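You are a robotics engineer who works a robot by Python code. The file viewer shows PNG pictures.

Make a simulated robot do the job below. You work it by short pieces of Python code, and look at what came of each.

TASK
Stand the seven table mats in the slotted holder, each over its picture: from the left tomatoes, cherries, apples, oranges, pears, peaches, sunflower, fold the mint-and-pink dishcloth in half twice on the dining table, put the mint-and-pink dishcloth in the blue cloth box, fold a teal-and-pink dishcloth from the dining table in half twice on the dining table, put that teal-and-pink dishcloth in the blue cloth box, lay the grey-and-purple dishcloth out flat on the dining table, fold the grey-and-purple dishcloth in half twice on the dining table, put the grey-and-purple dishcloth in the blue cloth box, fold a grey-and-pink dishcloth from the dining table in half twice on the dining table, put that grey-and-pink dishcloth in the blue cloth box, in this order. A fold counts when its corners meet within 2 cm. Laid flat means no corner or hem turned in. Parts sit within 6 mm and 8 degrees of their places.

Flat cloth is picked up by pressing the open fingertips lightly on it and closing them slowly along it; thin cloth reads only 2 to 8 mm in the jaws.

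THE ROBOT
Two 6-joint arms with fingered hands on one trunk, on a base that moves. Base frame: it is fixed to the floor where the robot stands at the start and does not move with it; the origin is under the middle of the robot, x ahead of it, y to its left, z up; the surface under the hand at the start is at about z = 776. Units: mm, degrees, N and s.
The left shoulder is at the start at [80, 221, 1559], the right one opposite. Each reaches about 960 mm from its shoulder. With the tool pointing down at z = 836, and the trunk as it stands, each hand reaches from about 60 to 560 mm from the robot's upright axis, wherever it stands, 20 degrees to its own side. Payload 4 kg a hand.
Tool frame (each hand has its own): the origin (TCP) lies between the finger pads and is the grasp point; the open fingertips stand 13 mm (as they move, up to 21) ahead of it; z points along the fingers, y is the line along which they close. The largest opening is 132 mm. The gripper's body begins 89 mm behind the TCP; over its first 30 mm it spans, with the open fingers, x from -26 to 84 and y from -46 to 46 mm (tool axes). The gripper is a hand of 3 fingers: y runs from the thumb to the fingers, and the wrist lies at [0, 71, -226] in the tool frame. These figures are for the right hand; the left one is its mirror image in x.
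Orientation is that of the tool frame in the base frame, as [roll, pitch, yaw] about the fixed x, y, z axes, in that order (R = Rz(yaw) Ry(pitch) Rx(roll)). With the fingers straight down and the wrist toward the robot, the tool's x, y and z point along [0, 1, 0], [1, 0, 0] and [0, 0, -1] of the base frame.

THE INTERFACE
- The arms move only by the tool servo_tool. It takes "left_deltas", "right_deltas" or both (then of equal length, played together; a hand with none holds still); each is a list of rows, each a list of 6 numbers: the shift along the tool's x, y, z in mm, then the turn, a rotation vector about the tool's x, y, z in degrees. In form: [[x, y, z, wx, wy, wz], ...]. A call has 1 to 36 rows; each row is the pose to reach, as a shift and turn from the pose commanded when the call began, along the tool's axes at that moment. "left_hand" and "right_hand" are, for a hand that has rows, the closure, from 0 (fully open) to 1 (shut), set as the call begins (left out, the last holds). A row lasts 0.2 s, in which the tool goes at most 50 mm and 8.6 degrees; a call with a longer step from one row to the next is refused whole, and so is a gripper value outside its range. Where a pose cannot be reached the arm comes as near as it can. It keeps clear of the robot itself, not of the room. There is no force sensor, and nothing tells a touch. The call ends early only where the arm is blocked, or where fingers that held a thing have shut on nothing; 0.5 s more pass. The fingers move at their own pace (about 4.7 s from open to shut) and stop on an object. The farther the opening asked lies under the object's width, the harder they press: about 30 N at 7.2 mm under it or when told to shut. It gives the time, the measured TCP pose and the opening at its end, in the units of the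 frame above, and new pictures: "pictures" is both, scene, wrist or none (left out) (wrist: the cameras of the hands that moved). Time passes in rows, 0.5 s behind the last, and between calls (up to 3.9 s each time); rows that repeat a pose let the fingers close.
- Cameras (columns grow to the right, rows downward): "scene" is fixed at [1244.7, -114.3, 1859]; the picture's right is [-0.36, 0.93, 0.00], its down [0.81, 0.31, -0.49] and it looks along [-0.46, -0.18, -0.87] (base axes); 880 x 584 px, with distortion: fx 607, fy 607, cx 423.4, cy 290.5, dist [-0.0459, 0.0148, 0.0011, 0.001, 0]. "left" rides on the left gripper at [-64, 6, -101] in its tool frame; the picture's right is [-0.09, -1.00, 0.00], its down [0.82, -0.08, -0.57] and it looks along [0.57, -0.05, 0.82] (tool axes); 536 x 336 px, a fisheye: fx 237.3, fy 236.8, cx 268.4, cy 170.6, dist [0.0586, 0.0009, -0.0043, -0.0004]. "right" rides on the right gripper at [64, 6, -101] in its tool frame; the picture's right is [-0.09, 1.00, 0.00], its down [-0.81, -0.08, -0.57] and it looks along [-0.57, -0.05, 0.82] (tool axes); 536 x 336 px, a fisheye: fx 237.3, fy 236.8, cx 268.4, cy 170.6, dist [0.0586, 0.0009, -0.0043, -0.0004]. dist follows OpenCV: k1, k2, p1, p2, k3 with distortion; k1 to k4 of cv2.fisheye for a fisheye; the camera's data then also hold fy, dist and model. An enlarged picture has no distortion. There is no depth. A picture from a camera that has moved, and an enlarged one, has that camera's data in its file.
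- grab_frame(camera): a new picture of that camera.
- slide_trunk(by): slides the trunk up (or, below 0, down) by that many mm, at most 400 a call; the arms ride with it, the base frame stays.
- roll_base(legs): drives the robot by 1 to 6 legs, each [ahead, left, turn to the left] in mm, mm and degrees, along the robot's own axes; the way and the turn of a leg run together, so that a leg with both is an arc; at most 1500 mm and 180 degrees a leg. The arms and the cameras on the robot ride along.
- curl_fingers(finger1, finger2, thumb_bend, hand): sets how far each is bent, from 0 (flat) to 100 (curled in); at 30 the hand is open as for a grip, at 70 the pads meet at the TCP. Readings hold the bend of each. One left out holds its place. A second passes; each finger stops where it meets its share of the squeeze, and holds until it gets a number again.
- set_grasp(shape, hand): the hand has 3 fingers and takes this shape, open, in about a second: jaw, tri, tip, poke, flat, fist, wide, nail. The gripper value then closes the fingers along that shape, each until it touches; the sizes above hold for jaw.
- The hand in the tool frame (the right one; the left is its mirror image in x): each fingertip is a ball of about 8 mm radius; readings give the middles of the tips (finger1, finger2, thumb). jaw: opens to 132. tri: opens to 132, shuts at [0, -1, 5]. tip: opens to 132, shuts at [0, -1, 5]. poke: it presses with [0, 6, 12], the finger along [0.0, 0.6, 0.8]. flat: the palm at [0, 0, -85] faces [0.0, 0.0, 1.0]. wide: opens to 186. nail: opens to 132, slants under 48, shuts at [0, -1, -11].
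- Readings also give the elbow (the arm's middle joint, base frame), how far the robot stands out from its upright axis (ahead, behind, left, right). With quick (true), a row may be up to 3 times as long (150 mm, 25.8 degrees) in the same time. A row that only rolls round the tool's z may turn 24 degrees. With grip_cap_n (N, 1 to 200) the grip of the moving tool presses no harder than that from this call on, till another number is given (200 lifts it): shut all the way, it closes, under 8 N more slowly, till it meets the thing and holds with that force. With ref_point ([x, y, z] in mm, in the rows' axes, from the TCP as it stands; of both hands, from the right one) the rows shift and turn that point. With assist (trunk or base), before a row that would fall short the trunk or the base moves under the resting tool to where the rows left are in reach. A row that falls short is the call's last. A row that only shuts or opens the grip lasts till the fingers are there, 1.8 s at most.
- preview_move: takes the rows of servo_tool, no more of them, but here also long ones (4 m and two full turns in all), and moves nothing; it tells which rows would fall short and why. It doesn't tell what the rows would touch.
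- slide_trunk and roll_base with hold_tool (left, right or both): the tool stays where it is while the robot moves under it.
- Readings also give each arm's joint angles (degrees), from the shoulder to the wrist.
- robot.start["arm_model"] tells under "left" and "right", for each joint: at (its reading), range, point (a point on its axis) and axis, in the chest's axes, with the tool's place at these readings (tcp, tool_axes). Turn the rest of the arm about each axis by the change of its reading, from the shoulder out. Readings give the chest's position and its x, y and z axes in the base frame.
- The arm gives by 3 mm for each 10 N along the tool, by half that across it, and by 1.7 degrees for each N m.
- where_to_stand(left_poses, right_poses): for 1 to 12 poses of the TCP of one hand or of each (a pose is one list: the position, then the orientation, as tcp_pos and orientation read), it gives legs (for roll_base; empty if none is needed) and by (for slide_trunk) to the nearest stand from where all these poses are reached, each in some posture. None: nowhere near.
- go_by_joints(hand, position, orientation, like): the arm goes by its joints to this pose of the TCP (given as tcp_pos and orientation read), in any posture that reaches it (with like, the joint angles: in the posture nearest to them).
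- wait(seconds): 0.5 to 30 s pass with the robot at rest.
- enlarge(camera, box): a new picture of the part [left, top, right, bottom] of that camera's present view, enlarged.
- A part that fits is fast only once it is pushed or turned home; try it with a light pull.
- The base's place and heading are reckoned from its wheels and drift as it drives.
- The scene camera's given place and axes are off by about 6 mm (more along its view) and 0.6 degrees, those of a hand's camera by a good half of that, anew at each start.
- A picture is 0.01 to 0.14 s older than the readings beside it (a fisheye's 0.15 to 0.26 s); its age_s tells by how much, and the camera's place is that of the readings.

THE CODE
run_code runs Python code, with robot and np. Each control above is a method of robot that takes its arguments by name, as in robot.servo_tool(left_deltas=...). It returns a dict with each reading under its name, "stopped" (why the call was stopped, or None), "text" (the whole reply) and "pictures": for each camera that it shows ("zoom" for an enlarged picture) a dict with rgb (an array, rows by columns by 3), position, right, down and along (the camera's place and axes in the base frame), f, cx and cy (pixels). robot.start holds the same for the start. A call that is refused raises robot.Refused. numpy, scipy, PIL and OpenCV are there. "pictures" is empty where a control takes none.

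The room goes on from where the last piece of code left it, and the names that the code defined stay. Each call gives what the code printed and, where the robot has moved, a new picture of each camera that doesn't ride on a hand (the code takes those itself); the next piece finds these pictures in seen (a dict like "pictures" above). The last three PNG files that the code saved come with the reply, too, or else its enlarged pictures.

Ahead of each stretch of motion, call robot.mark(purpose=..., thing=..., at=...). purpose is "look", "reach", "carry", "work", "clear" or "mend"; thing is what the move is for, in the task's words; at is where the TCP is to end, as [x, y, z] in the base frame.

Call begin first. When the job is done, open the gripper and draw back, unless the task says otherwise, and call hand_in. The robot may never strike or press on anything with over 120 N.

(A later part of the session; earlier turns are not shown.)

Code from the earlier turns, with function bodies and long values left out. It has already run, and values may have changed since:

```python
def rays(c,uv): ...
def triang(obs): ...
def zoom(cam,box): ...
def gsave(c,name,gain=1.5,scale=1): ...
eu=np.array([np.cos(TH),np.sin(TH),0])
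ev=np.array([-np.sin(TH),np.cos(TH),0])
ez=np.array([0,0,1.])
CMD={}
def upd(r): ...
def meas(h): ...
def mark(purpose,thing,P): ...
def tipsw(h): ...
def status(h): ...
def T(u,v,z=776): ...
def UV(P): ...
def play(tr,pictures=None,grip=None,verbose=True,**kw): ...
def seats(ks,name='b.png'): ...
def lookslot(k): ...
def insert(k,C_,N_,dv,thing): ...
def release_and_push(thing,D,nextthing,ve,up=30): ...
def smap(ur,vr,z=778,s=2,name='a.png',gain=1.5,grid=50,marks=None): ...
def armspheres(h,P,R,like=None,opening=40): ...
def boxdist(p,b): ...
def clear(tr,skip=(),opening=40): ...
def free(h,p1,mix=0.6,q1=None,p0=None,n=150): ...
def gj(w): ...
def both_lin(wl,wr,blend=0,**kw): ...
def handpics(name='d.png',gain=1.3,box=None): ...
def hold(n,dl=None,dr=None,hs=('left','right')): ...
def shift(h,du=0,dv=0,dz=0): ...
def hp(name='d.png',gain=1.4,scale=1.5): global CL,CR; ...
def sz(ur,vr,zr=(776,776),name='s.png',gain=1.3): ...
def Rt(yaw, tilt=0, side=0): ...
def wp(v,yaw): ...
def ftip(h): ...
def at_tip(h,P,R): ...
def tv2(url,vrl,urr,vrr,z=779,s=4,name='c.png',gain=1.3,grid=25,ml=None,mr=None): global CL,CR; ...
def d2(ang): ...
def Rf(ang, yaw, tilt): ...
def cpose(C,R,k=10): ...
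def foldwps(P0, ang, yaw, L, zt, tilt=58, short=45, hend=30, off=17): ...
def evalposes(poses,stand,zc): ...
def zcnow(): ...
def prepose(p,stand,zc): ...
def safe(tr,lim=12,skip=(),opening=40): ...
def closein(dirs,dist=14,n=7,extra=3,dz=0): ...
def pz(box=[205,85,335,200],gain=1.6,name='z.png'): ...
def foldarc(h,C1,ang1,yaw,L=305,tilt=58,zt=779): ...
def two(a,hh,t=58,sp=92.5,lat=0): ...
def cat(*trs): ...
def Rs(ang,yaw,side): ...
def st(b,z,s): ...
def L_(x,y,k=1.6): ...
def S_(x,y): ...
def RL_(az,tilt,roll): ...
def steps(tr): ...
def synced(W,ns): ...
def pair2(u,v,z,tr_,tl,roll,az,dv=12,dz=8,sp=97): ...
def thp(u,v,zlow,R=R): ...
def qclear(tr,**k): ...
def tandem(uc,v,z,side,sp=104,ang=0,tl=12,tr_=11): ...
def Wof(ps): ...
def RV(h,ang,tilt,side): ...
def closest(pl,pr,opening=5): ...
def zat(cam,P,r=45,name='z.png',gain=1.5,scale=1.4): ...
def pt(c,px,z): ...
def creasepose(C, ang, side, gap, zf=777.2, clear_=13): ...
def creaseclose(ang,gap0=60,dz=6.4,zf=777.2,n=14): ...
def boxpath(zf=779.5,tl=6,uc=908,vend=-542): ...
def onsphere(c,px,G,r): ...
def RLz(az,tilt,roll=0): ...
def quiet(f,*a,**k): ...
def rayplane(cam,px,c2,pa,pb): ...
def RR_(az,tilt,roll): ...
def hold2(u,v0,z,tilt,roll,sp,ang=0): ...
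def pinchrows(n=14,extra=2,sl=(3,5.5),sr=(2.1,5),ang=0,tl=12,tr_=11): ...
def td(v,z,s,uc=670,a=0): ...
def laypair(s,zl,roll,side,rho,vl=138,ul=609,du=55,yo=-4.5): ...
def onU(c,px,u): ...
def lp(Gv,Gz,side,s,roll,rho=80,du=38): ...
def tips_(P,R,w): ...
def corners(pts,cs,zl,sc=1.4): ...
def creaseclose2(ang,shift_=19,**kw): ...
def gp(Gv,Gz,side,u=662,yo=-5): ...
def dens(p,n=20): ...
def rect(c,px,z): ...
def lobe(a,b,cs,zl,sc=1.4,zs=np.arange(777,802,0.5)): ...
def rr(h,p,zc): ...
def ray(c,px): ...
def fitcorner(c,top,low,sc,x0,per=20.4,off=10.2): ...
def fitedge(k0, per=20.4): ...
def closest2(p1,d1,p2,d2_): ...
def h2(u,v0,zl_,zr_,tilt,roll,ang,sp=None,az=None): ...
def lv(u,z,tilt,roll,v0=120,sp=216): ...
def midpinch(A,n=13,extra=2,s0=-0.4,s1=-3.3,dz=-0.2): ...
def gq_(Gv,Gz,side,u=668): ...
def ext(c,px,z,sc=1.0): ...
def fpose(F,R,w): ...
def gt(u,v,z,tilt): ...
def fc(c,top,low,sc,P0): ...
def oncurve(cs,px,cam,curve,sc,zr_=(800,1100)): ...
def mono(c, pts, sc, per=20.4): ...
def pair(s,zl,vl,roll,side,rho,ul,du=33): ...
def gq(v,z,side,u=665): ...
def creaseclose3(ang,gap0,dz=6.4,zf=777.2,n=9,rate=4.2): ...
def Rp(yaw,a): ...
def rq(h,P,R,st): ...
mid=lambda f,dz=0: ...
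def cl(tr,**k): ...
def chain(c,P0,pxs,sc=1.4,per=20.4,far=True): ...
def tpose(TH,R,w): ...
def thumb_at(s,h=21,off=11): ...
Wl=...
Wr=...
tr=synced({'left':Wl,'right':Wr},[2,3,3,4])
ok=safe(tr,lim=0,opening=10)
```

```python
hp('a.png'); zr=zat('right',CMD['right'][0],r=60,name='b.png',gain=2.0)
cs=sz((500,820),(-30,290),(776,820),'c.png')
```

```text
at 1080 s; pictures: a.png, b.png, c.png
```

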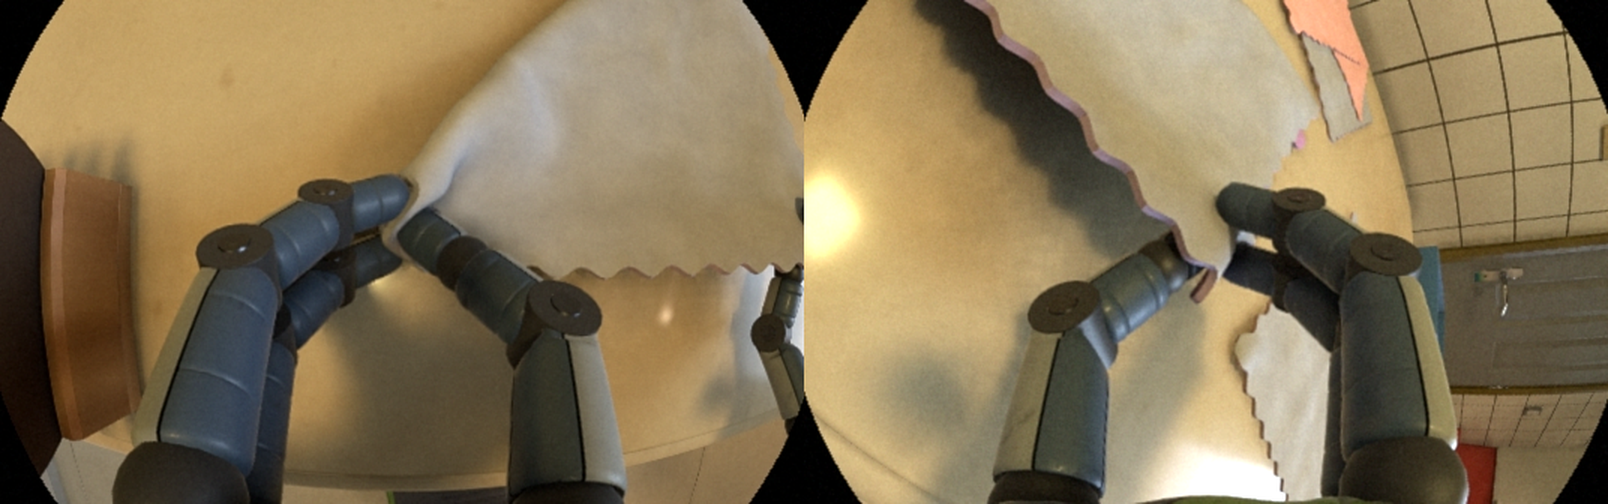

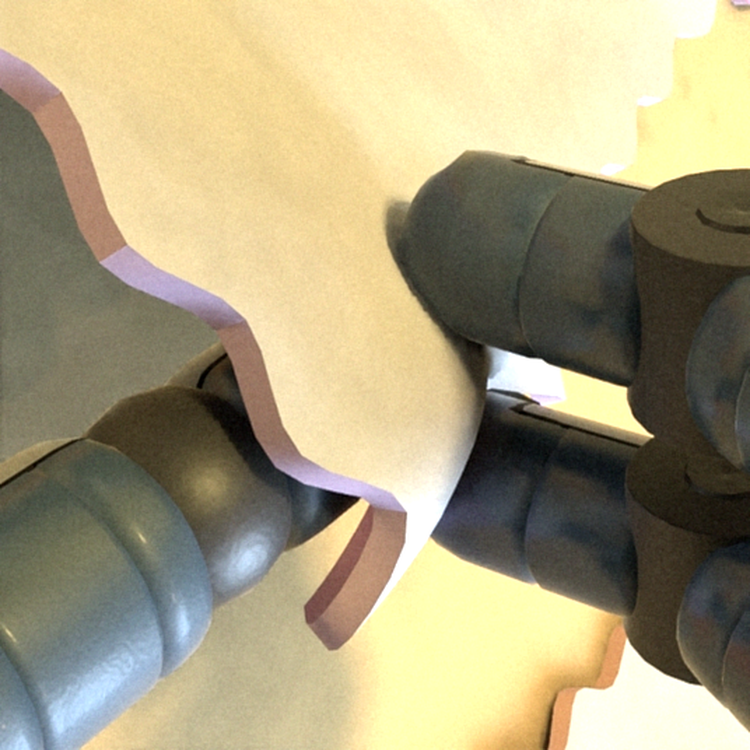

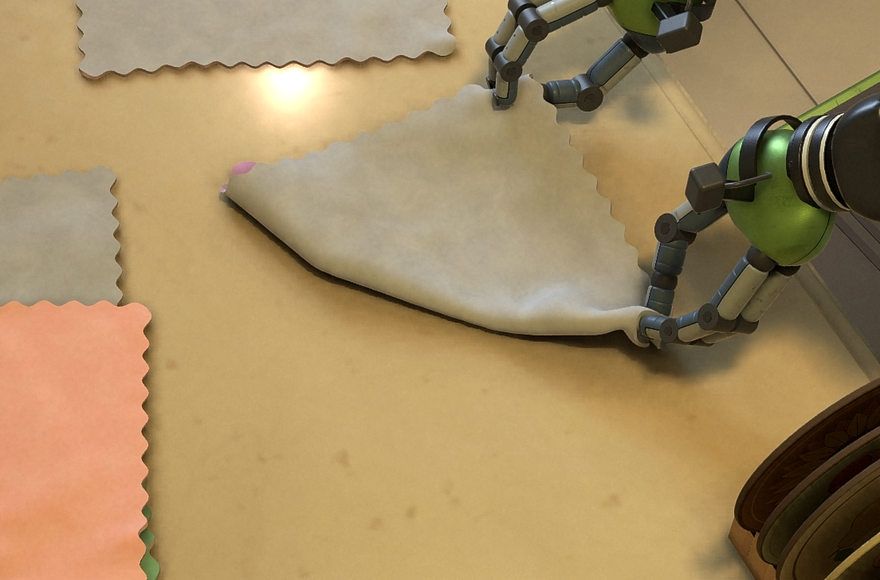

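```python
P0,R0=CMD['right']
rows=[(P0+R0[:,1]*min(6,2*(i+1)),R0) for i in range(4)]
play({'right':rows},grip={'right':gj(16)}); status('right')
zr=zat('right',CMD['right'][0],r=70,name='b.png',gain=1.7)
cs=sz((515,590),(0,70),(790,825),'c.png')
```

```text
right at [546.9  25.2 816.9] err [-0.7 -0.4  0.1] ang [ 0.   0.1 -0. ] w 16.3 t 1084.5
right tips [[13.2, 16.6, 5.9], [-12.4, 15.5, 4.6], [0.3, -18.0, 4.8]] low z [824.3 814.8 791.2] bend [65.0, 65.0, 65.0]
at 1085 s; pictures: scene, b.png, c.png
```

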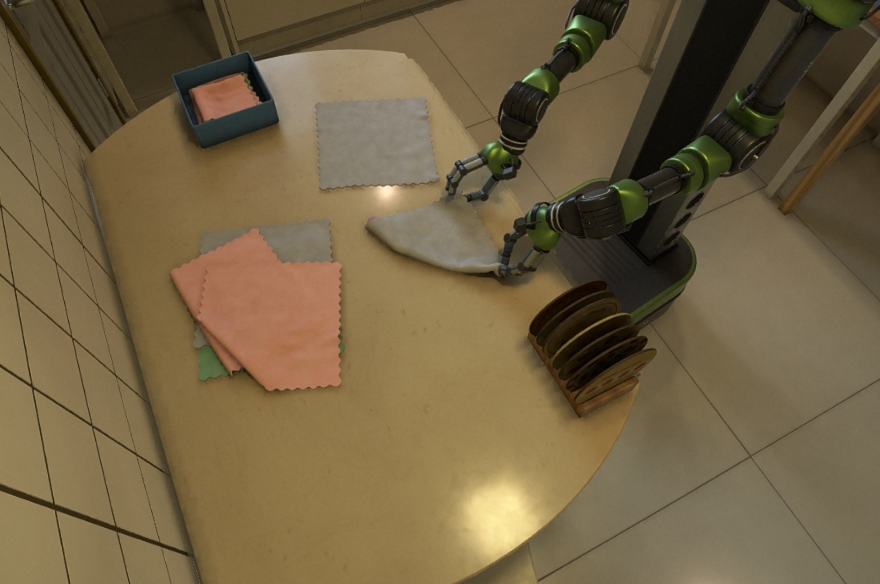

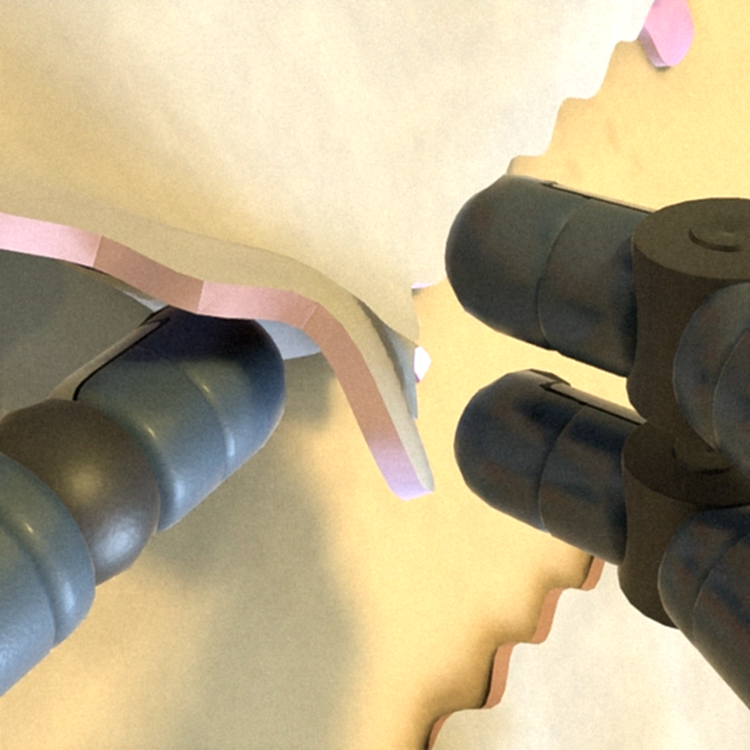

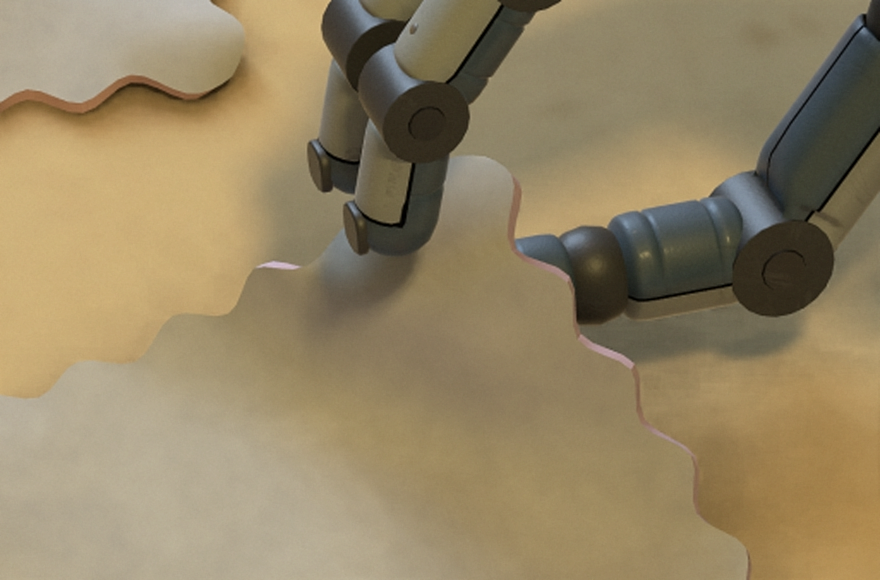

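```python
P0,R0=meas('right')
for a,b in [((405,485),(516,182)),((310,318),(514,245)),((200,298),(573,280)),((97,250),(579,335))]:
    P,res=triang([(zr,(a[0]/1.4,a[1]/1.4)),(cs,b)]); print(UV(P).round(1),'tool',(R0.T@(P-P0)).round(1),np.round(res,1))
print(UV(tipsw('right')).round(1))
d=R0.T@rays(zr,(318/1.4,352/1.4))[0]; o=R0.T@(np.array(zr['position'])-P0)
for zt in (5,10,15,20,30): 
    p=o+d*(zt-o[2])/d[2]; print('D ray',p.round(1),UV(P0+R0@p).round(1))
zl=zat('left',P0,r=40,name='a.png',gain=1.5)
```

```text
[534.2  26.2 824.7] tool [  1.4   0.4 -14.8] [3.2 3.2]
[540.9  39.5 820.9] tool [13.4 -5.2 -7.1] [0.5 0.5]
[533.8  48.6 817.8] tool [ 19.2 -14.4 -11.9] [1.1 1.1]
[535.   54.7 808.8] tool [ 21.8 -23.6  -6.6] [0.7 0.7]
[[561.7  30.5 832.3]
 [555.3   7.5 822.8]
 [543.5  32.8 800.2]]
D ray [ 2.2 -5.7  5. ] [549.3  29.5 810.7]
D ray [-0.8 -6.2 10. ] [552.9  27.  806.9]
D ray [-3.7 -6.7 15. ] [556.5  24.5 803.1]
D ray [-6.7 -7.3 20. ] [560.2  22.1 799.3]
D ray [-12.6  -8.3  30. ] [567.4  17.1 791.6]
at 1085 s; pictures: a.png
```

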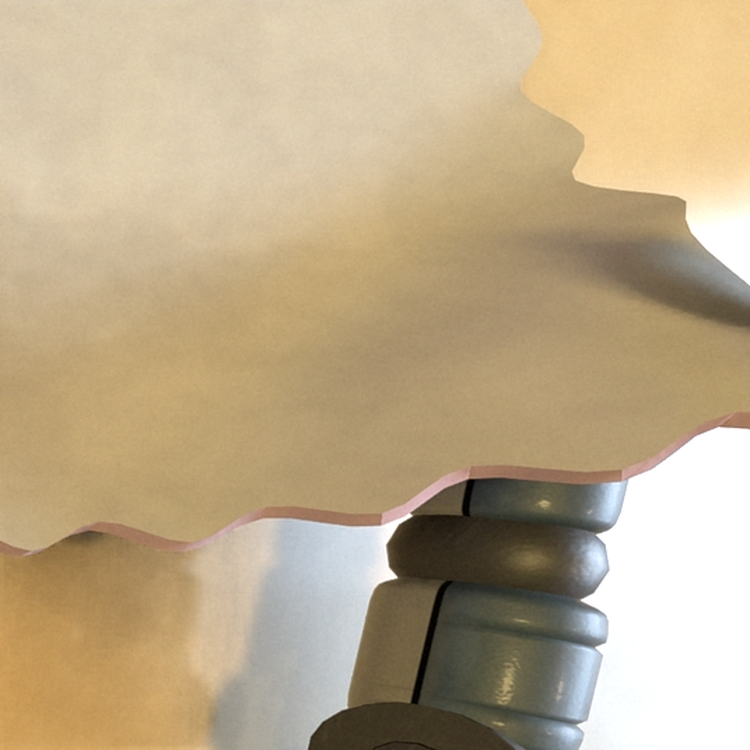

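```python
P0,R0=CMD['right']
play({'right':[(P0-eu*10+ez*1,R0)]*2})
zr=zat('right',CMD['right'][0],r=70,name='b.png',gain=1.7)
cs=sz((515,590),(0,70),(790,825),'c.png')
```

```text
right at [537.3  24.4 818. ] err [-0.3 -1.2  0.2] ang [-0.   0.2 -0.1] w 16.3 t 1085.3
at 1085 s; pictures: scene, b.png, c.png
```

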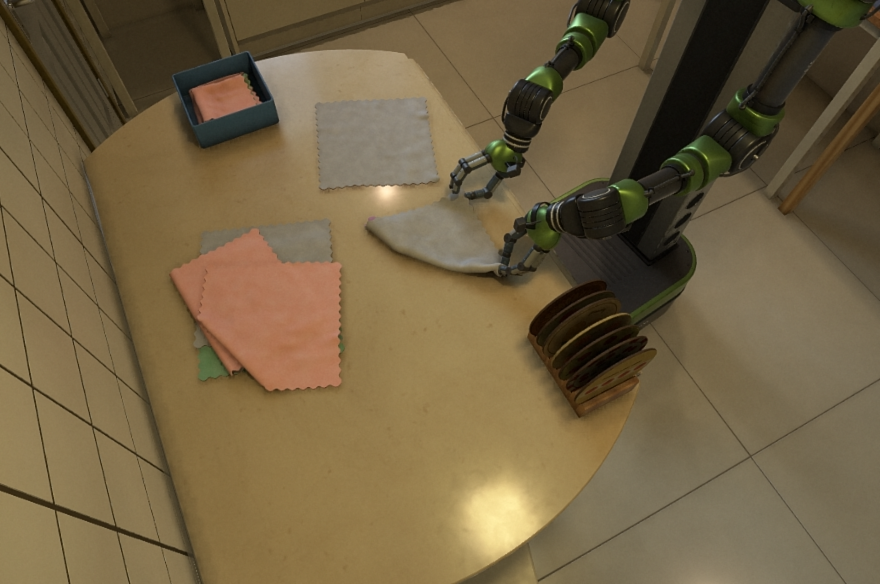

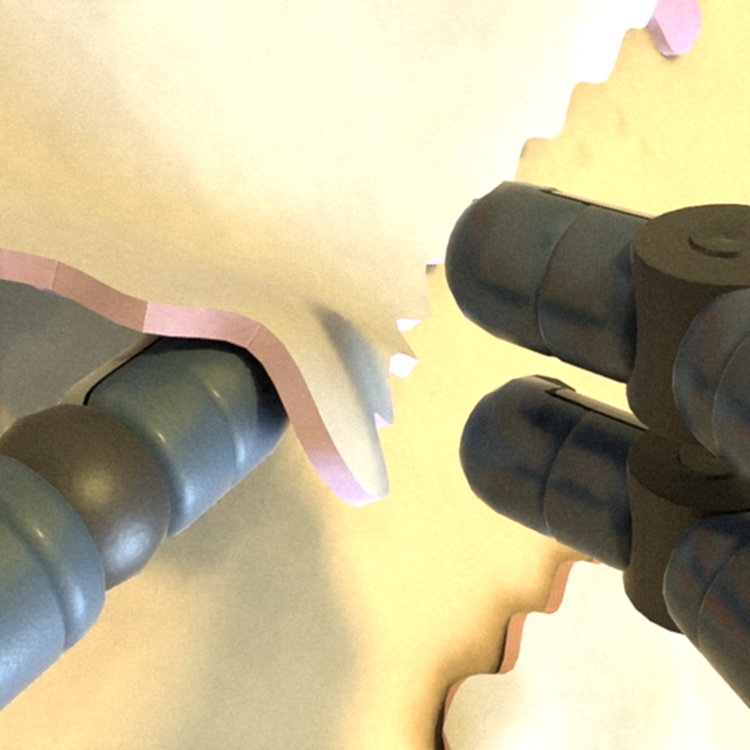

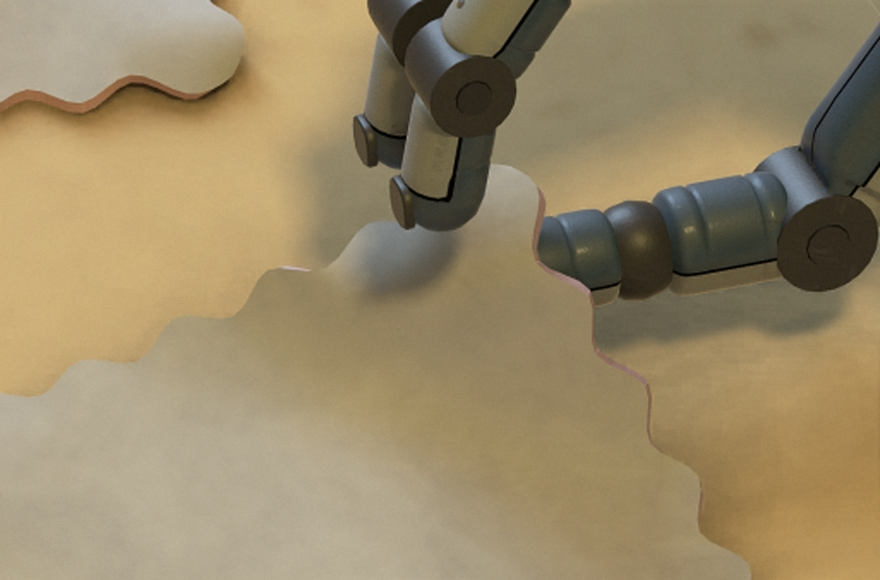

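```python
P0,R0=meas('right')
for a,b in [((358,497),(541,198)),((255,340),(537,258)),((146,318),(592,292)),((54,275),(596,350))]:
    P,res=triang([(zr,(a[0]/1.4,a[1]/1.4)),(cs,b)]); print(UV(P).round(1),'tool',(R0.T@(P-P0)).round(1),np.round(res,1))
print(UV(tipsw('right')).round(1))
z2=zoom('right',[150,90,290,210]); gsave(z2,'a.png',3.0,1.5)
z3=zoom('right',[40,40,300,260]); gsave(z3,'b.png',2.0,1.5)
```

```text
[527.3  23.3 814.8] tool [-4.  -6.4 -7.4] [4.3 4.3]
[533.9  36.6 810.1] tool [  7.7 -12.8   0.7] [0.6 0.6]
[527.1  45.6 806.6] tool [ 13.4 -22.2  -3.6] [0.6 0.6]
[528.7  51.6 797. ] tool [ 15.7 -31.7   2.3] [0.4 0.4]
[[551.5  28.9 832.3]
 [545.7   6.8 823.9]
 [533.9  32.  801.3]]
at 1085 s; pictures: a.png, b.png
```

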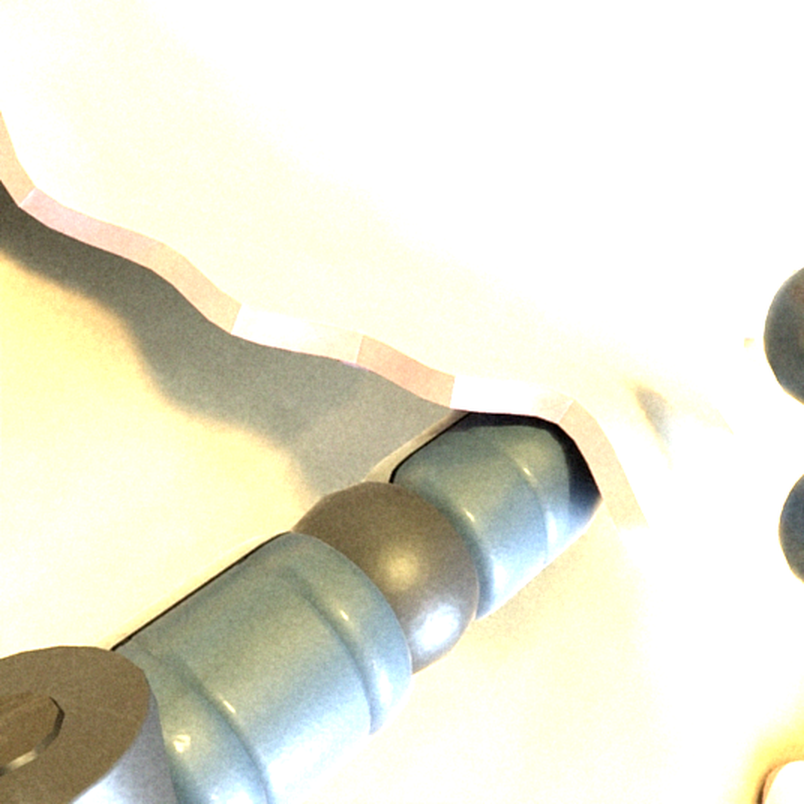

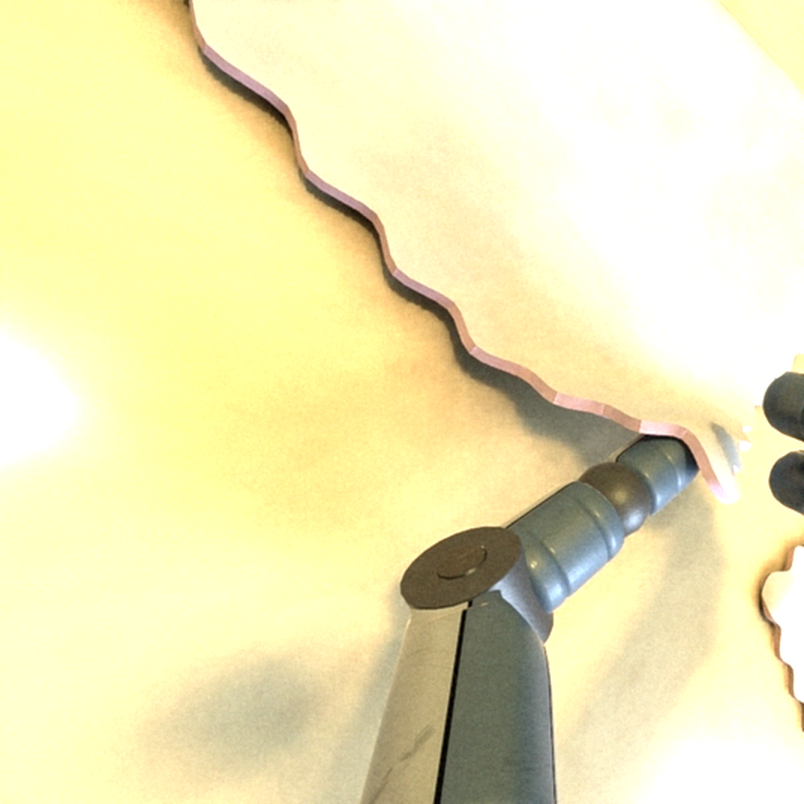

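```python
P0,R0=CMD['right']
play({'right':[(P0+eu*6+ev*2-ez*2,R0),(P0+eu*12+ev*5-ez*3,R0)]})
zr=zat('right',CMD['right'][0],r=70,name='b.png',gain=1.4)
cs=sz((515,590),(0,70),(790,825),'c.png')
```

```text
right at [549.5  29.7 815.2] err [-0.1 -0.8  0.4] ang [ 0.   0.1 -0.1] w 16.3 t 1086.2
at 1086 s; pictures: scene, b.png, c.png
```

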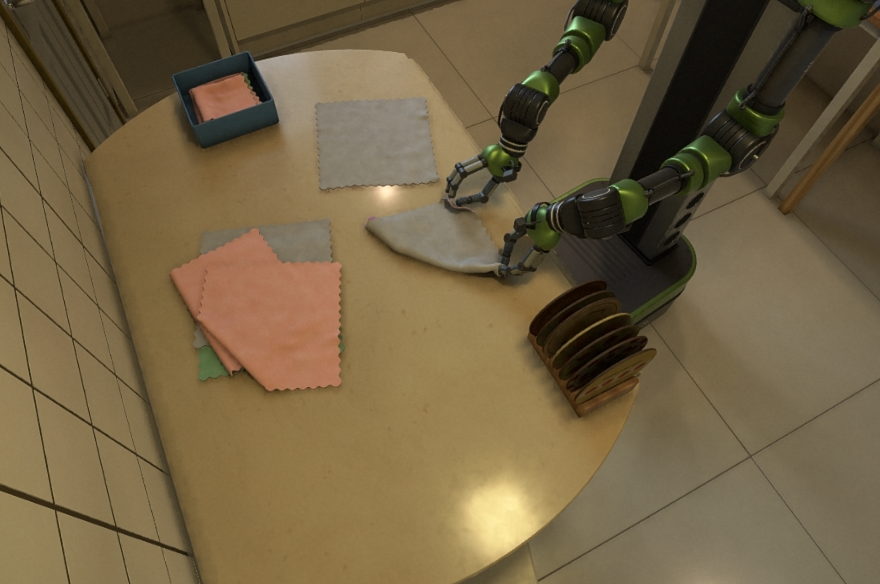

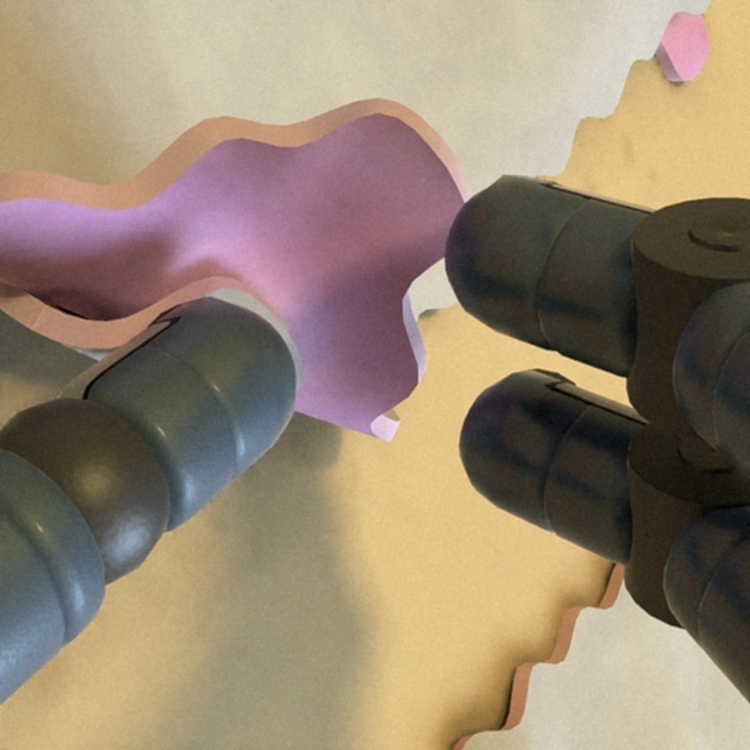

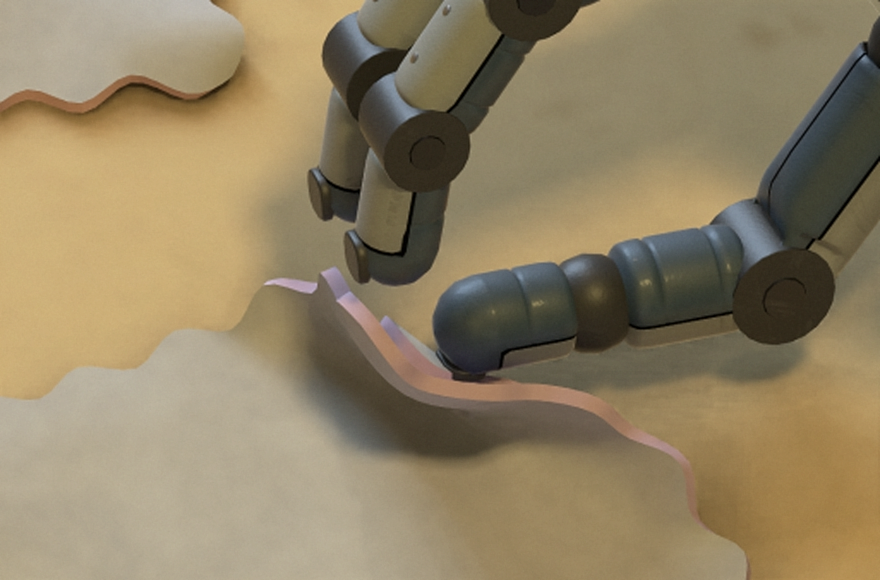

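```python
P0,R0=meas('right')
for n,a,b in [('B lobe',(460,195),(330,270)),('B1',(385,103),(345,298)),('B2',(215,122),(430,385)),('D',(290,335),(386,319)),('D',(230,280),(410,348))]:
    P,res=triang([(zr,(a[0]/1.4,a[1]/1.4)),(cs,b)]); print(n,UV(P).round(1),'tool',(R0.T@(P-P0)).round(1),np.round(res,1))
print(UV(tipsw('right')).round(1))
zl=zat('left',P0,r=35,name='a.png',gain=1.3)
```

```text
B lobe [573.8  33.9 819.7] tool [10.  12.4 19.4] [3.5 3.5]
B1 [574.1  44.1 818.8] tool [19.   7.6 20. ] [6.7 6.7]
B2 [563.   54.9 804.8] tool [ 21.9 -12.8  16.9] [3.4 3.4]
D [560.3  30.4 797.2] tool [ -3.8 -10.2  17.9] [1.4 1.4]
D [559.1  39.1 796.3] tool [  3.6 -15.   17.3] [2.6 2.6]
[[563.8  34.3 829.5]
 [557.9  12.1 821.1]
 [546.1  37.3 798.5]]
at 1086 s; pictures: a.png
```

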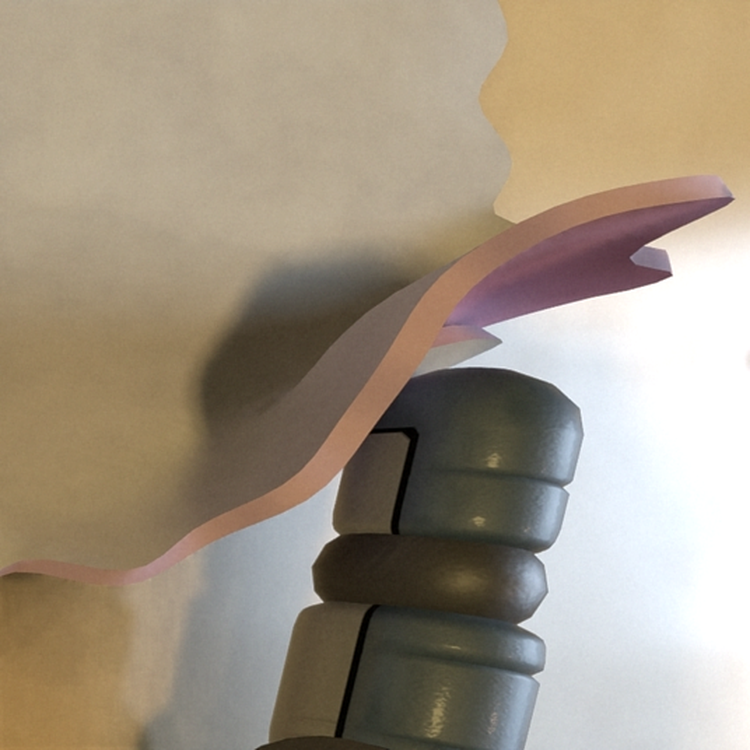

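```python
P0,R0=CMD['right']
play({'right':[(P0-eu*6-ev*2+ez*1,R0),(P0-eu*11-ev*4+ez*2,R0)]})
zr=zat('right',CMD['right'][0],r=70,name='b.png',gain=1.3)
cs=sz((515,590),(0,70),(790,825),'c.png')
```

```text
right at [538.8  26.  817.1] err [ 0.2 -0.5  0.3] ang [0.1 0.  0. ] w 16.3 t 1087.4
at 1087 s; pictures: scene, b.png, c.png
```

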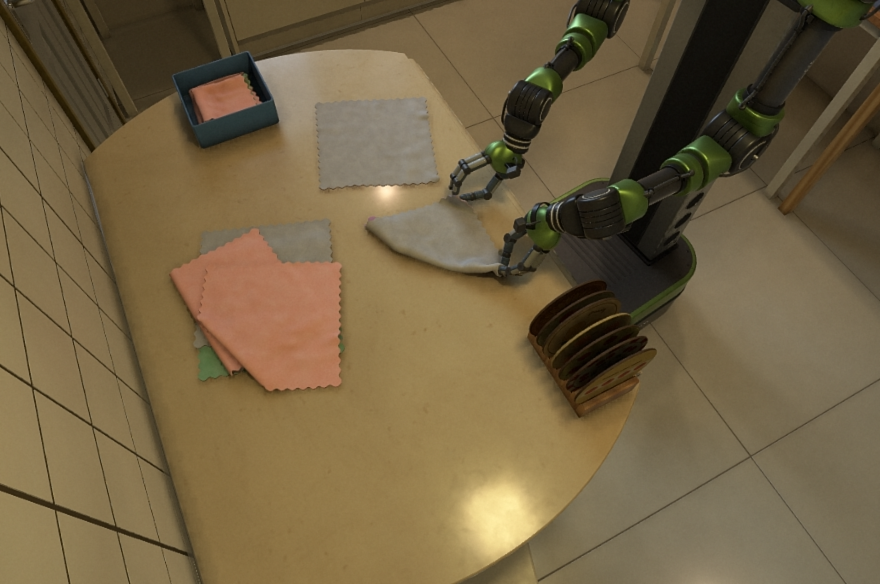

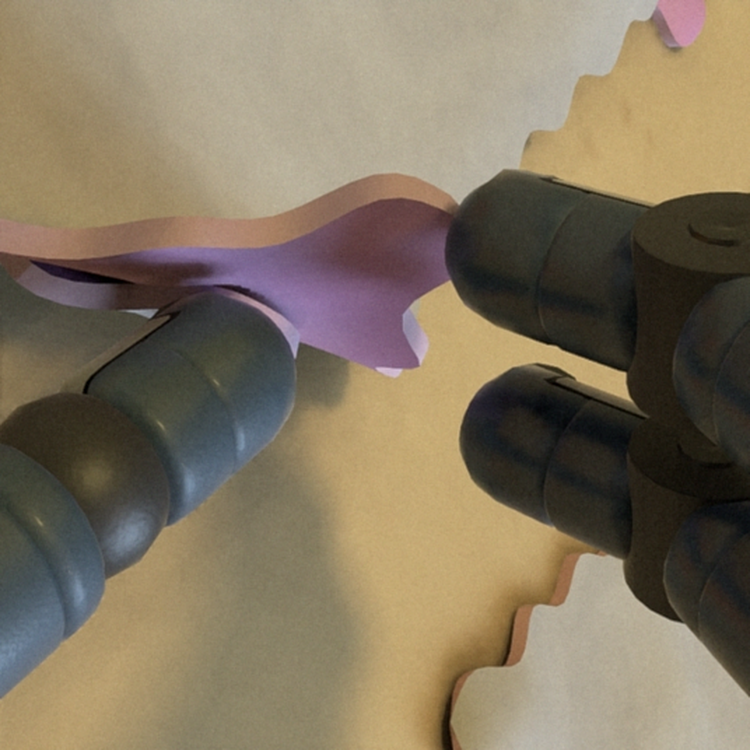

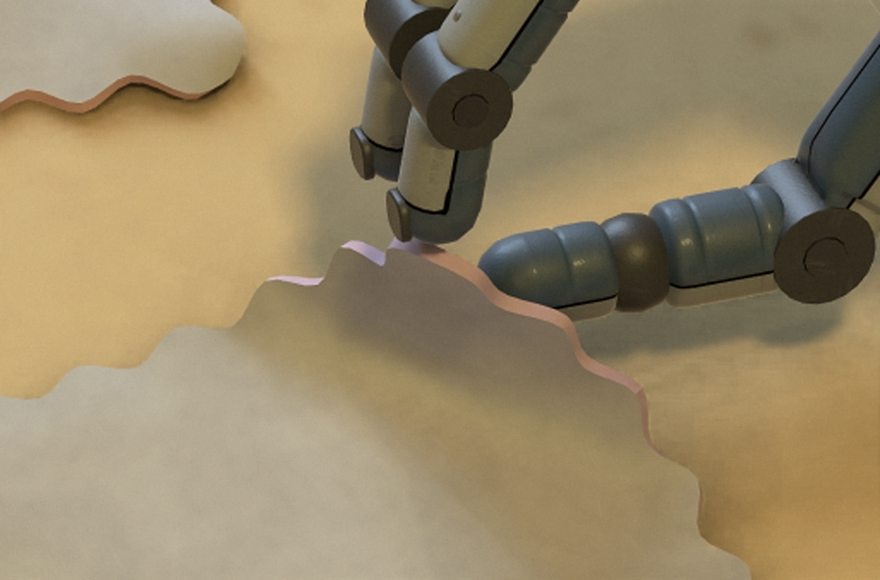

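```python
P0,R0=CMD['right']
play({'right':[(P0+R0[:,1]*min(7,2.5*(i+1)),R0) for i in range(4)]},grip={'right':gj(30)})
zr=zat('right',CMD['right'][0]-R0[:,1]*7,r=70,name='b.png',gain=1.3)
cs=sz((515,590),(0,70),(790,825),'c.png')
```

```text
right at [540.9  23.1 822.4] err [-0.6 -0.6 -0.1] ang [ 0.1  0.1 -0. ] w 29.3 t 1088.4
at 1088 s; pictures: scene, b.png, c.png
```

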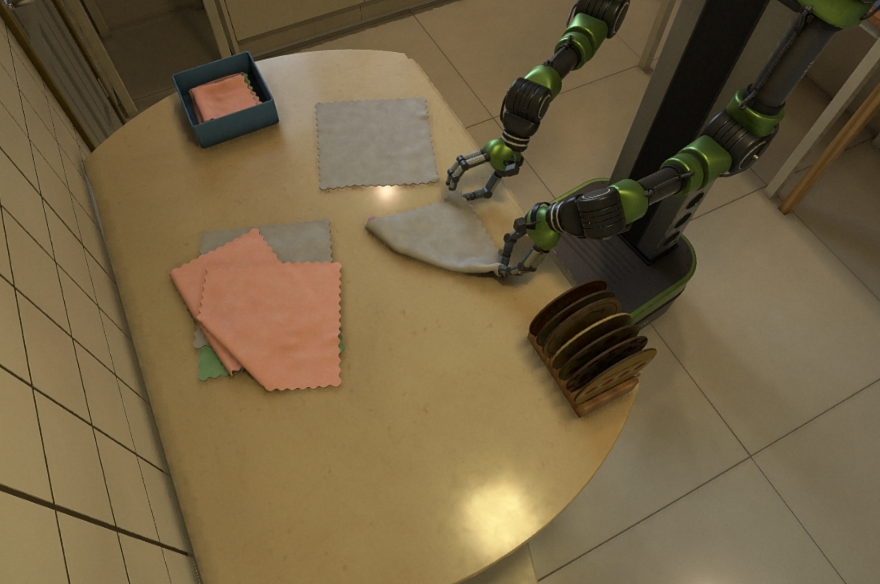

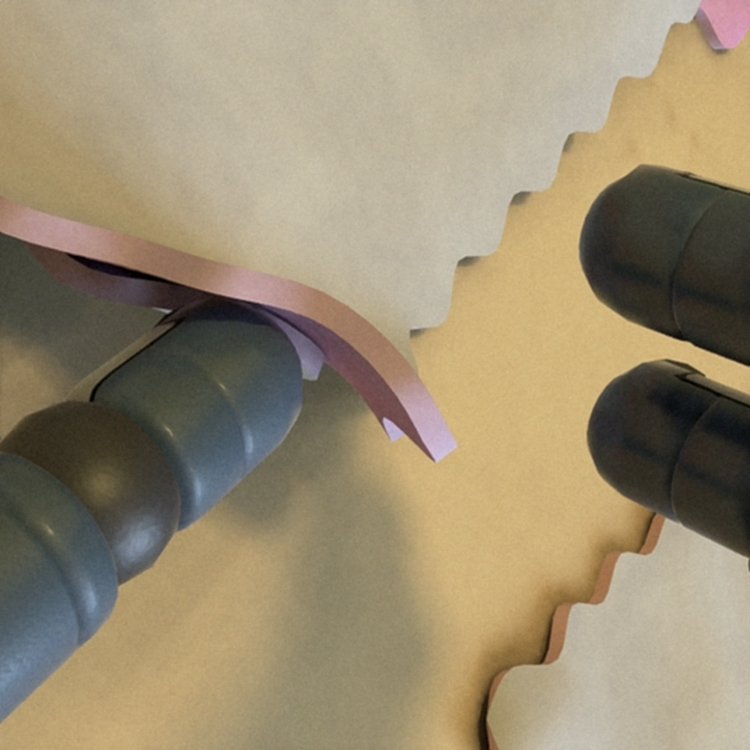

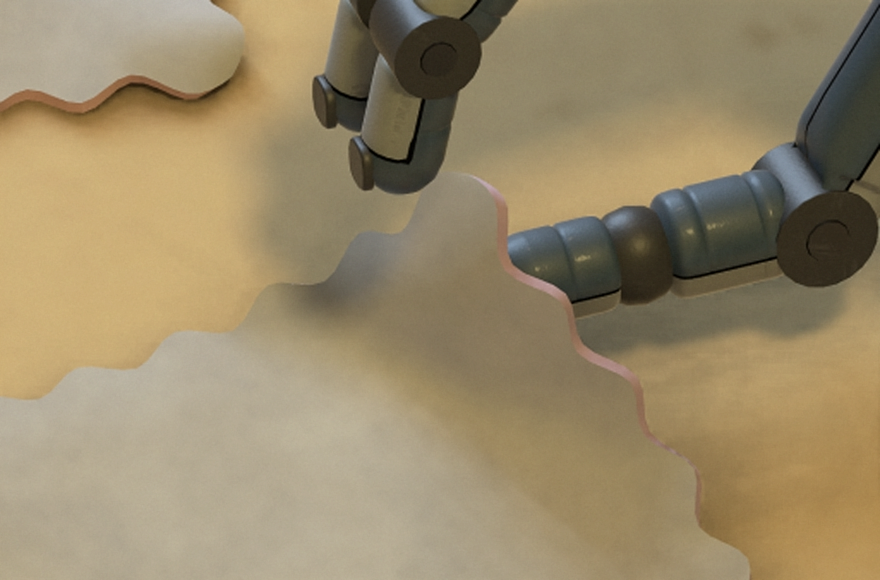

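```python
P0,R0=meas('right')
for n,a,b in [('lobe',(447,455),(470,178)),('c1',(425,410),(502,205)),('t1',(305,305),(510,268)),('c2',(215,278),(568,298)),('side c',(392,432),(365,234))]:
    P,res=triang([(zr,(a[0]/1.4,a[1]/1.4)),(cs,b)]); print(n,UV(P).round(1),'tool',(R0.T@(P-P0)).round(1),np.round(res,1))
print(UV(tipsw('right')).round(1)); status('right')
zl=zat('left',P0,r=35,name='a.png',gain=1.3)
```

```text
lobe [538.5  17.6 817.3] tool [-7.3 -2.9  0.3] [2.3 2.3]
c1 [537.   26.1 819.4] tool [ 1.  -5.3 -2. ] [3.3 3.3]
t1 [540.   37.3 811.5] tool [  8.9 -15.    4.4] [0.7 0.7]
c2 [533.3  46.6 810.2] tool [ 15.7 -22.7  -0.9] [1.2 1.2]
side c [553.5   7.7 795.8] tool [-21.2  -9.8  23.6] [0.5 0.5]
[[558.4  24.4 842.8]
 [553.4   2.7 834.5]
 [534.4  33.3 801.5]]
right tips [[11.8, 23.4, 5.8], [-11.9, 23.4, 5.3], [0.6, -23.8, 4.1]] low z [834.8 826.5 792.5] bend [61.0, 61.0, 61.0]
at 1088 s; pictures: a.png
```

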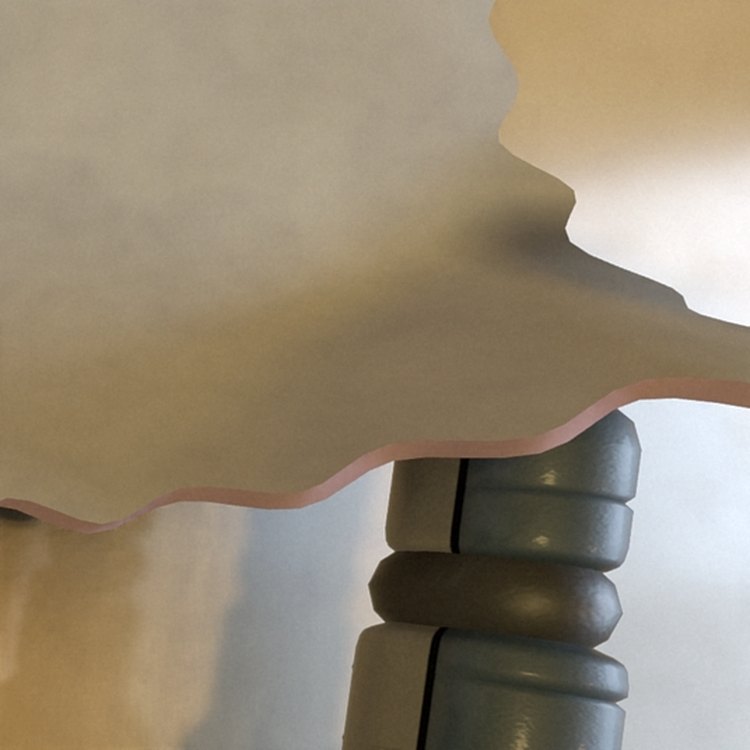

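```python
P0,R0=CMD['right']
play({'right':[(P0-R0[:,1]*min(13,2.4*(i+1)),R0) for i in range(8)]},grip={'right':1},grip_cap_n=10); status('right')
zr=zat('right',CMD['right'][0],r=60,name='b.png',gain=1.5)
cs=sz((515,590),(0,70),(790,825),'c.png')
```

```text
right at [535.2  28.6 812.1] err [-0.8 -0.4  0.1] ang [ 0.1  0.1 -0. ] w 0.0 t 1090.5
right tips [[12.5, 2.9, 5.1], [-12.3, 3.5, 6.5], [0.5, -7.6, 5.0]] low z [808.5 799.4 794.8] bend [71.0, 71.0, 70.0]
at 1090 s; pictures: scene, b.png, c.png
```

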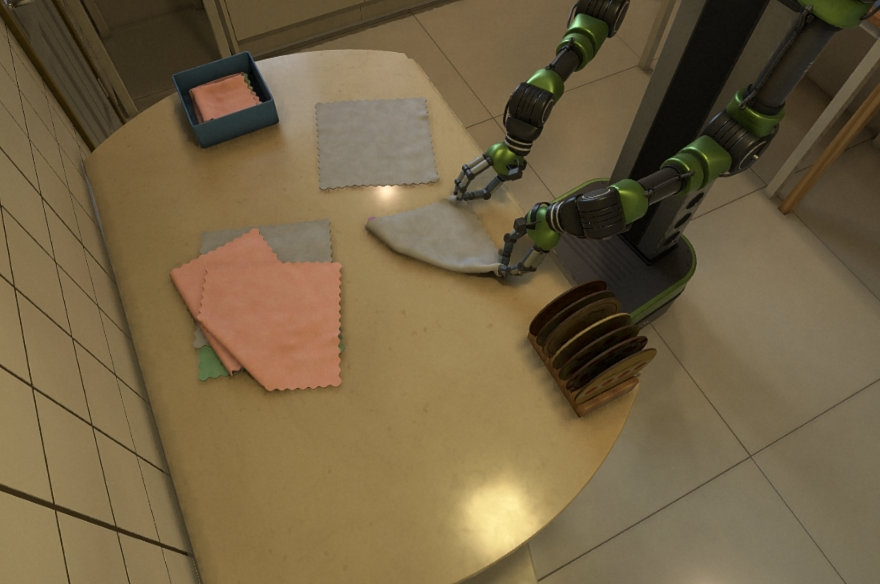

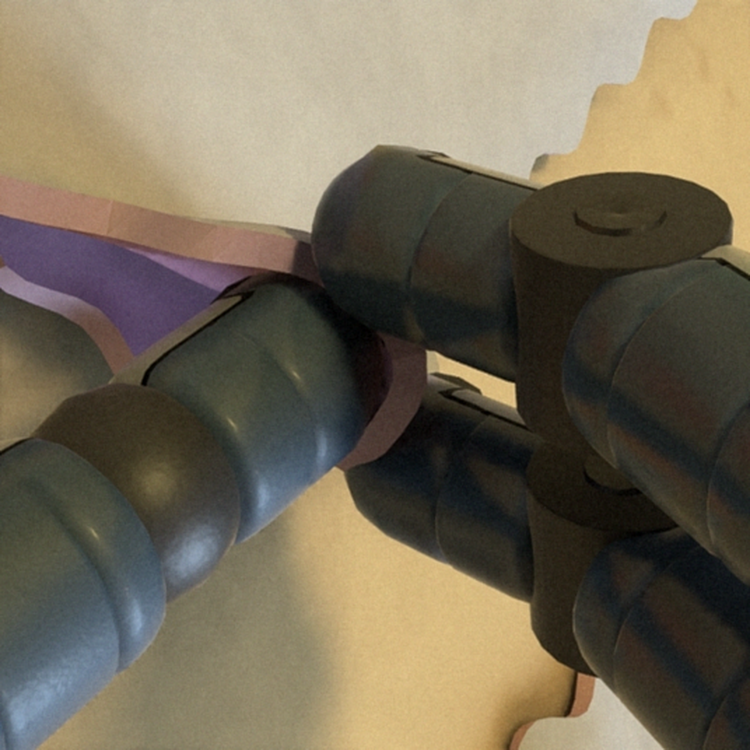

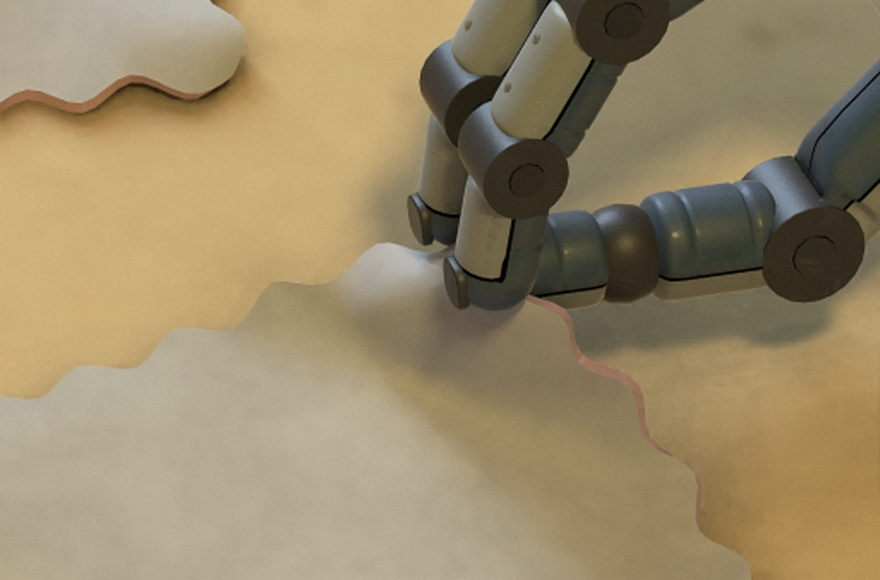

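```python
Wl=[(T(585,238,870),Rf(0,84,38)),(T(640,242,960),Rf(0,85,40)),(T(675,246,1075),Rf(0,85,40))]
Wr=[(T(580,28,870),RR_(0,66,70)),(T(640,27,960),RR_(0,72,76)),(T(675,25,1075),RR_(0,78,80))]
tr=synced({'left':Wl,'right':Wr},[3,3,4]); ok=safe(tr,lim=0,opening=10); print(ok)
if ok:
    mark('work','grey-and-purple dishcloth',Wr[-1][0]); play(tr,grip_cap_n=12)
```

```text
clear: {'mats left': 19, 'table left': 58, 'table right': 16}
True
left at [ 674.8  246.5 1075.9] err [-0.2  0.5  0.9] ang [ 0.2  0.1 -0.1] w 0.0 t 1093.2
right at [ 674.6   24.3 1075.8] err [-0.4 -0.7  0.8] ang [-0.1 -0.  -0.1] w 0.0 t 1093.2
at 1093 s; pictures: scene
```

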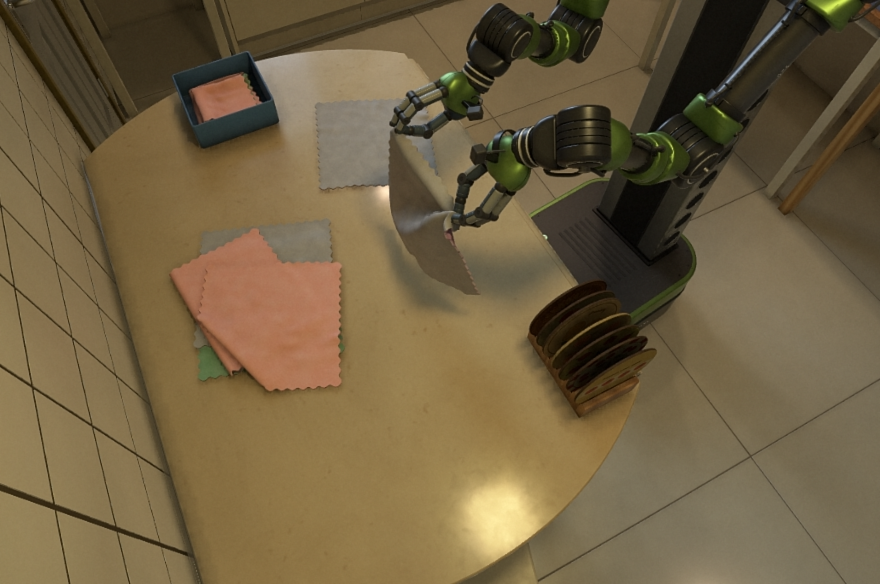

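```python
hp('a.png')
cs=sz((620,760),(-20,300),(790,1090),'b.png'); status('left'); status('right')
```

```text
left tips [[-12.0, 4.6, 4.9], [11.6, 4.7, 6.2], [-0.4, -9.4, 4.8]] low z [1072. 1056. 1063.] bend [71.0, 71.0, 70.0]
right tips [[12.5, 2.9, 5.1], [-12.3, 2.2, 5.5], [0.5, -7.6, 5.0]] low z [1071.6 1066.7 1058.5] bend [72.0, 72.0, 70.0]
at 1095 s; pictures: a.png, b.png
```

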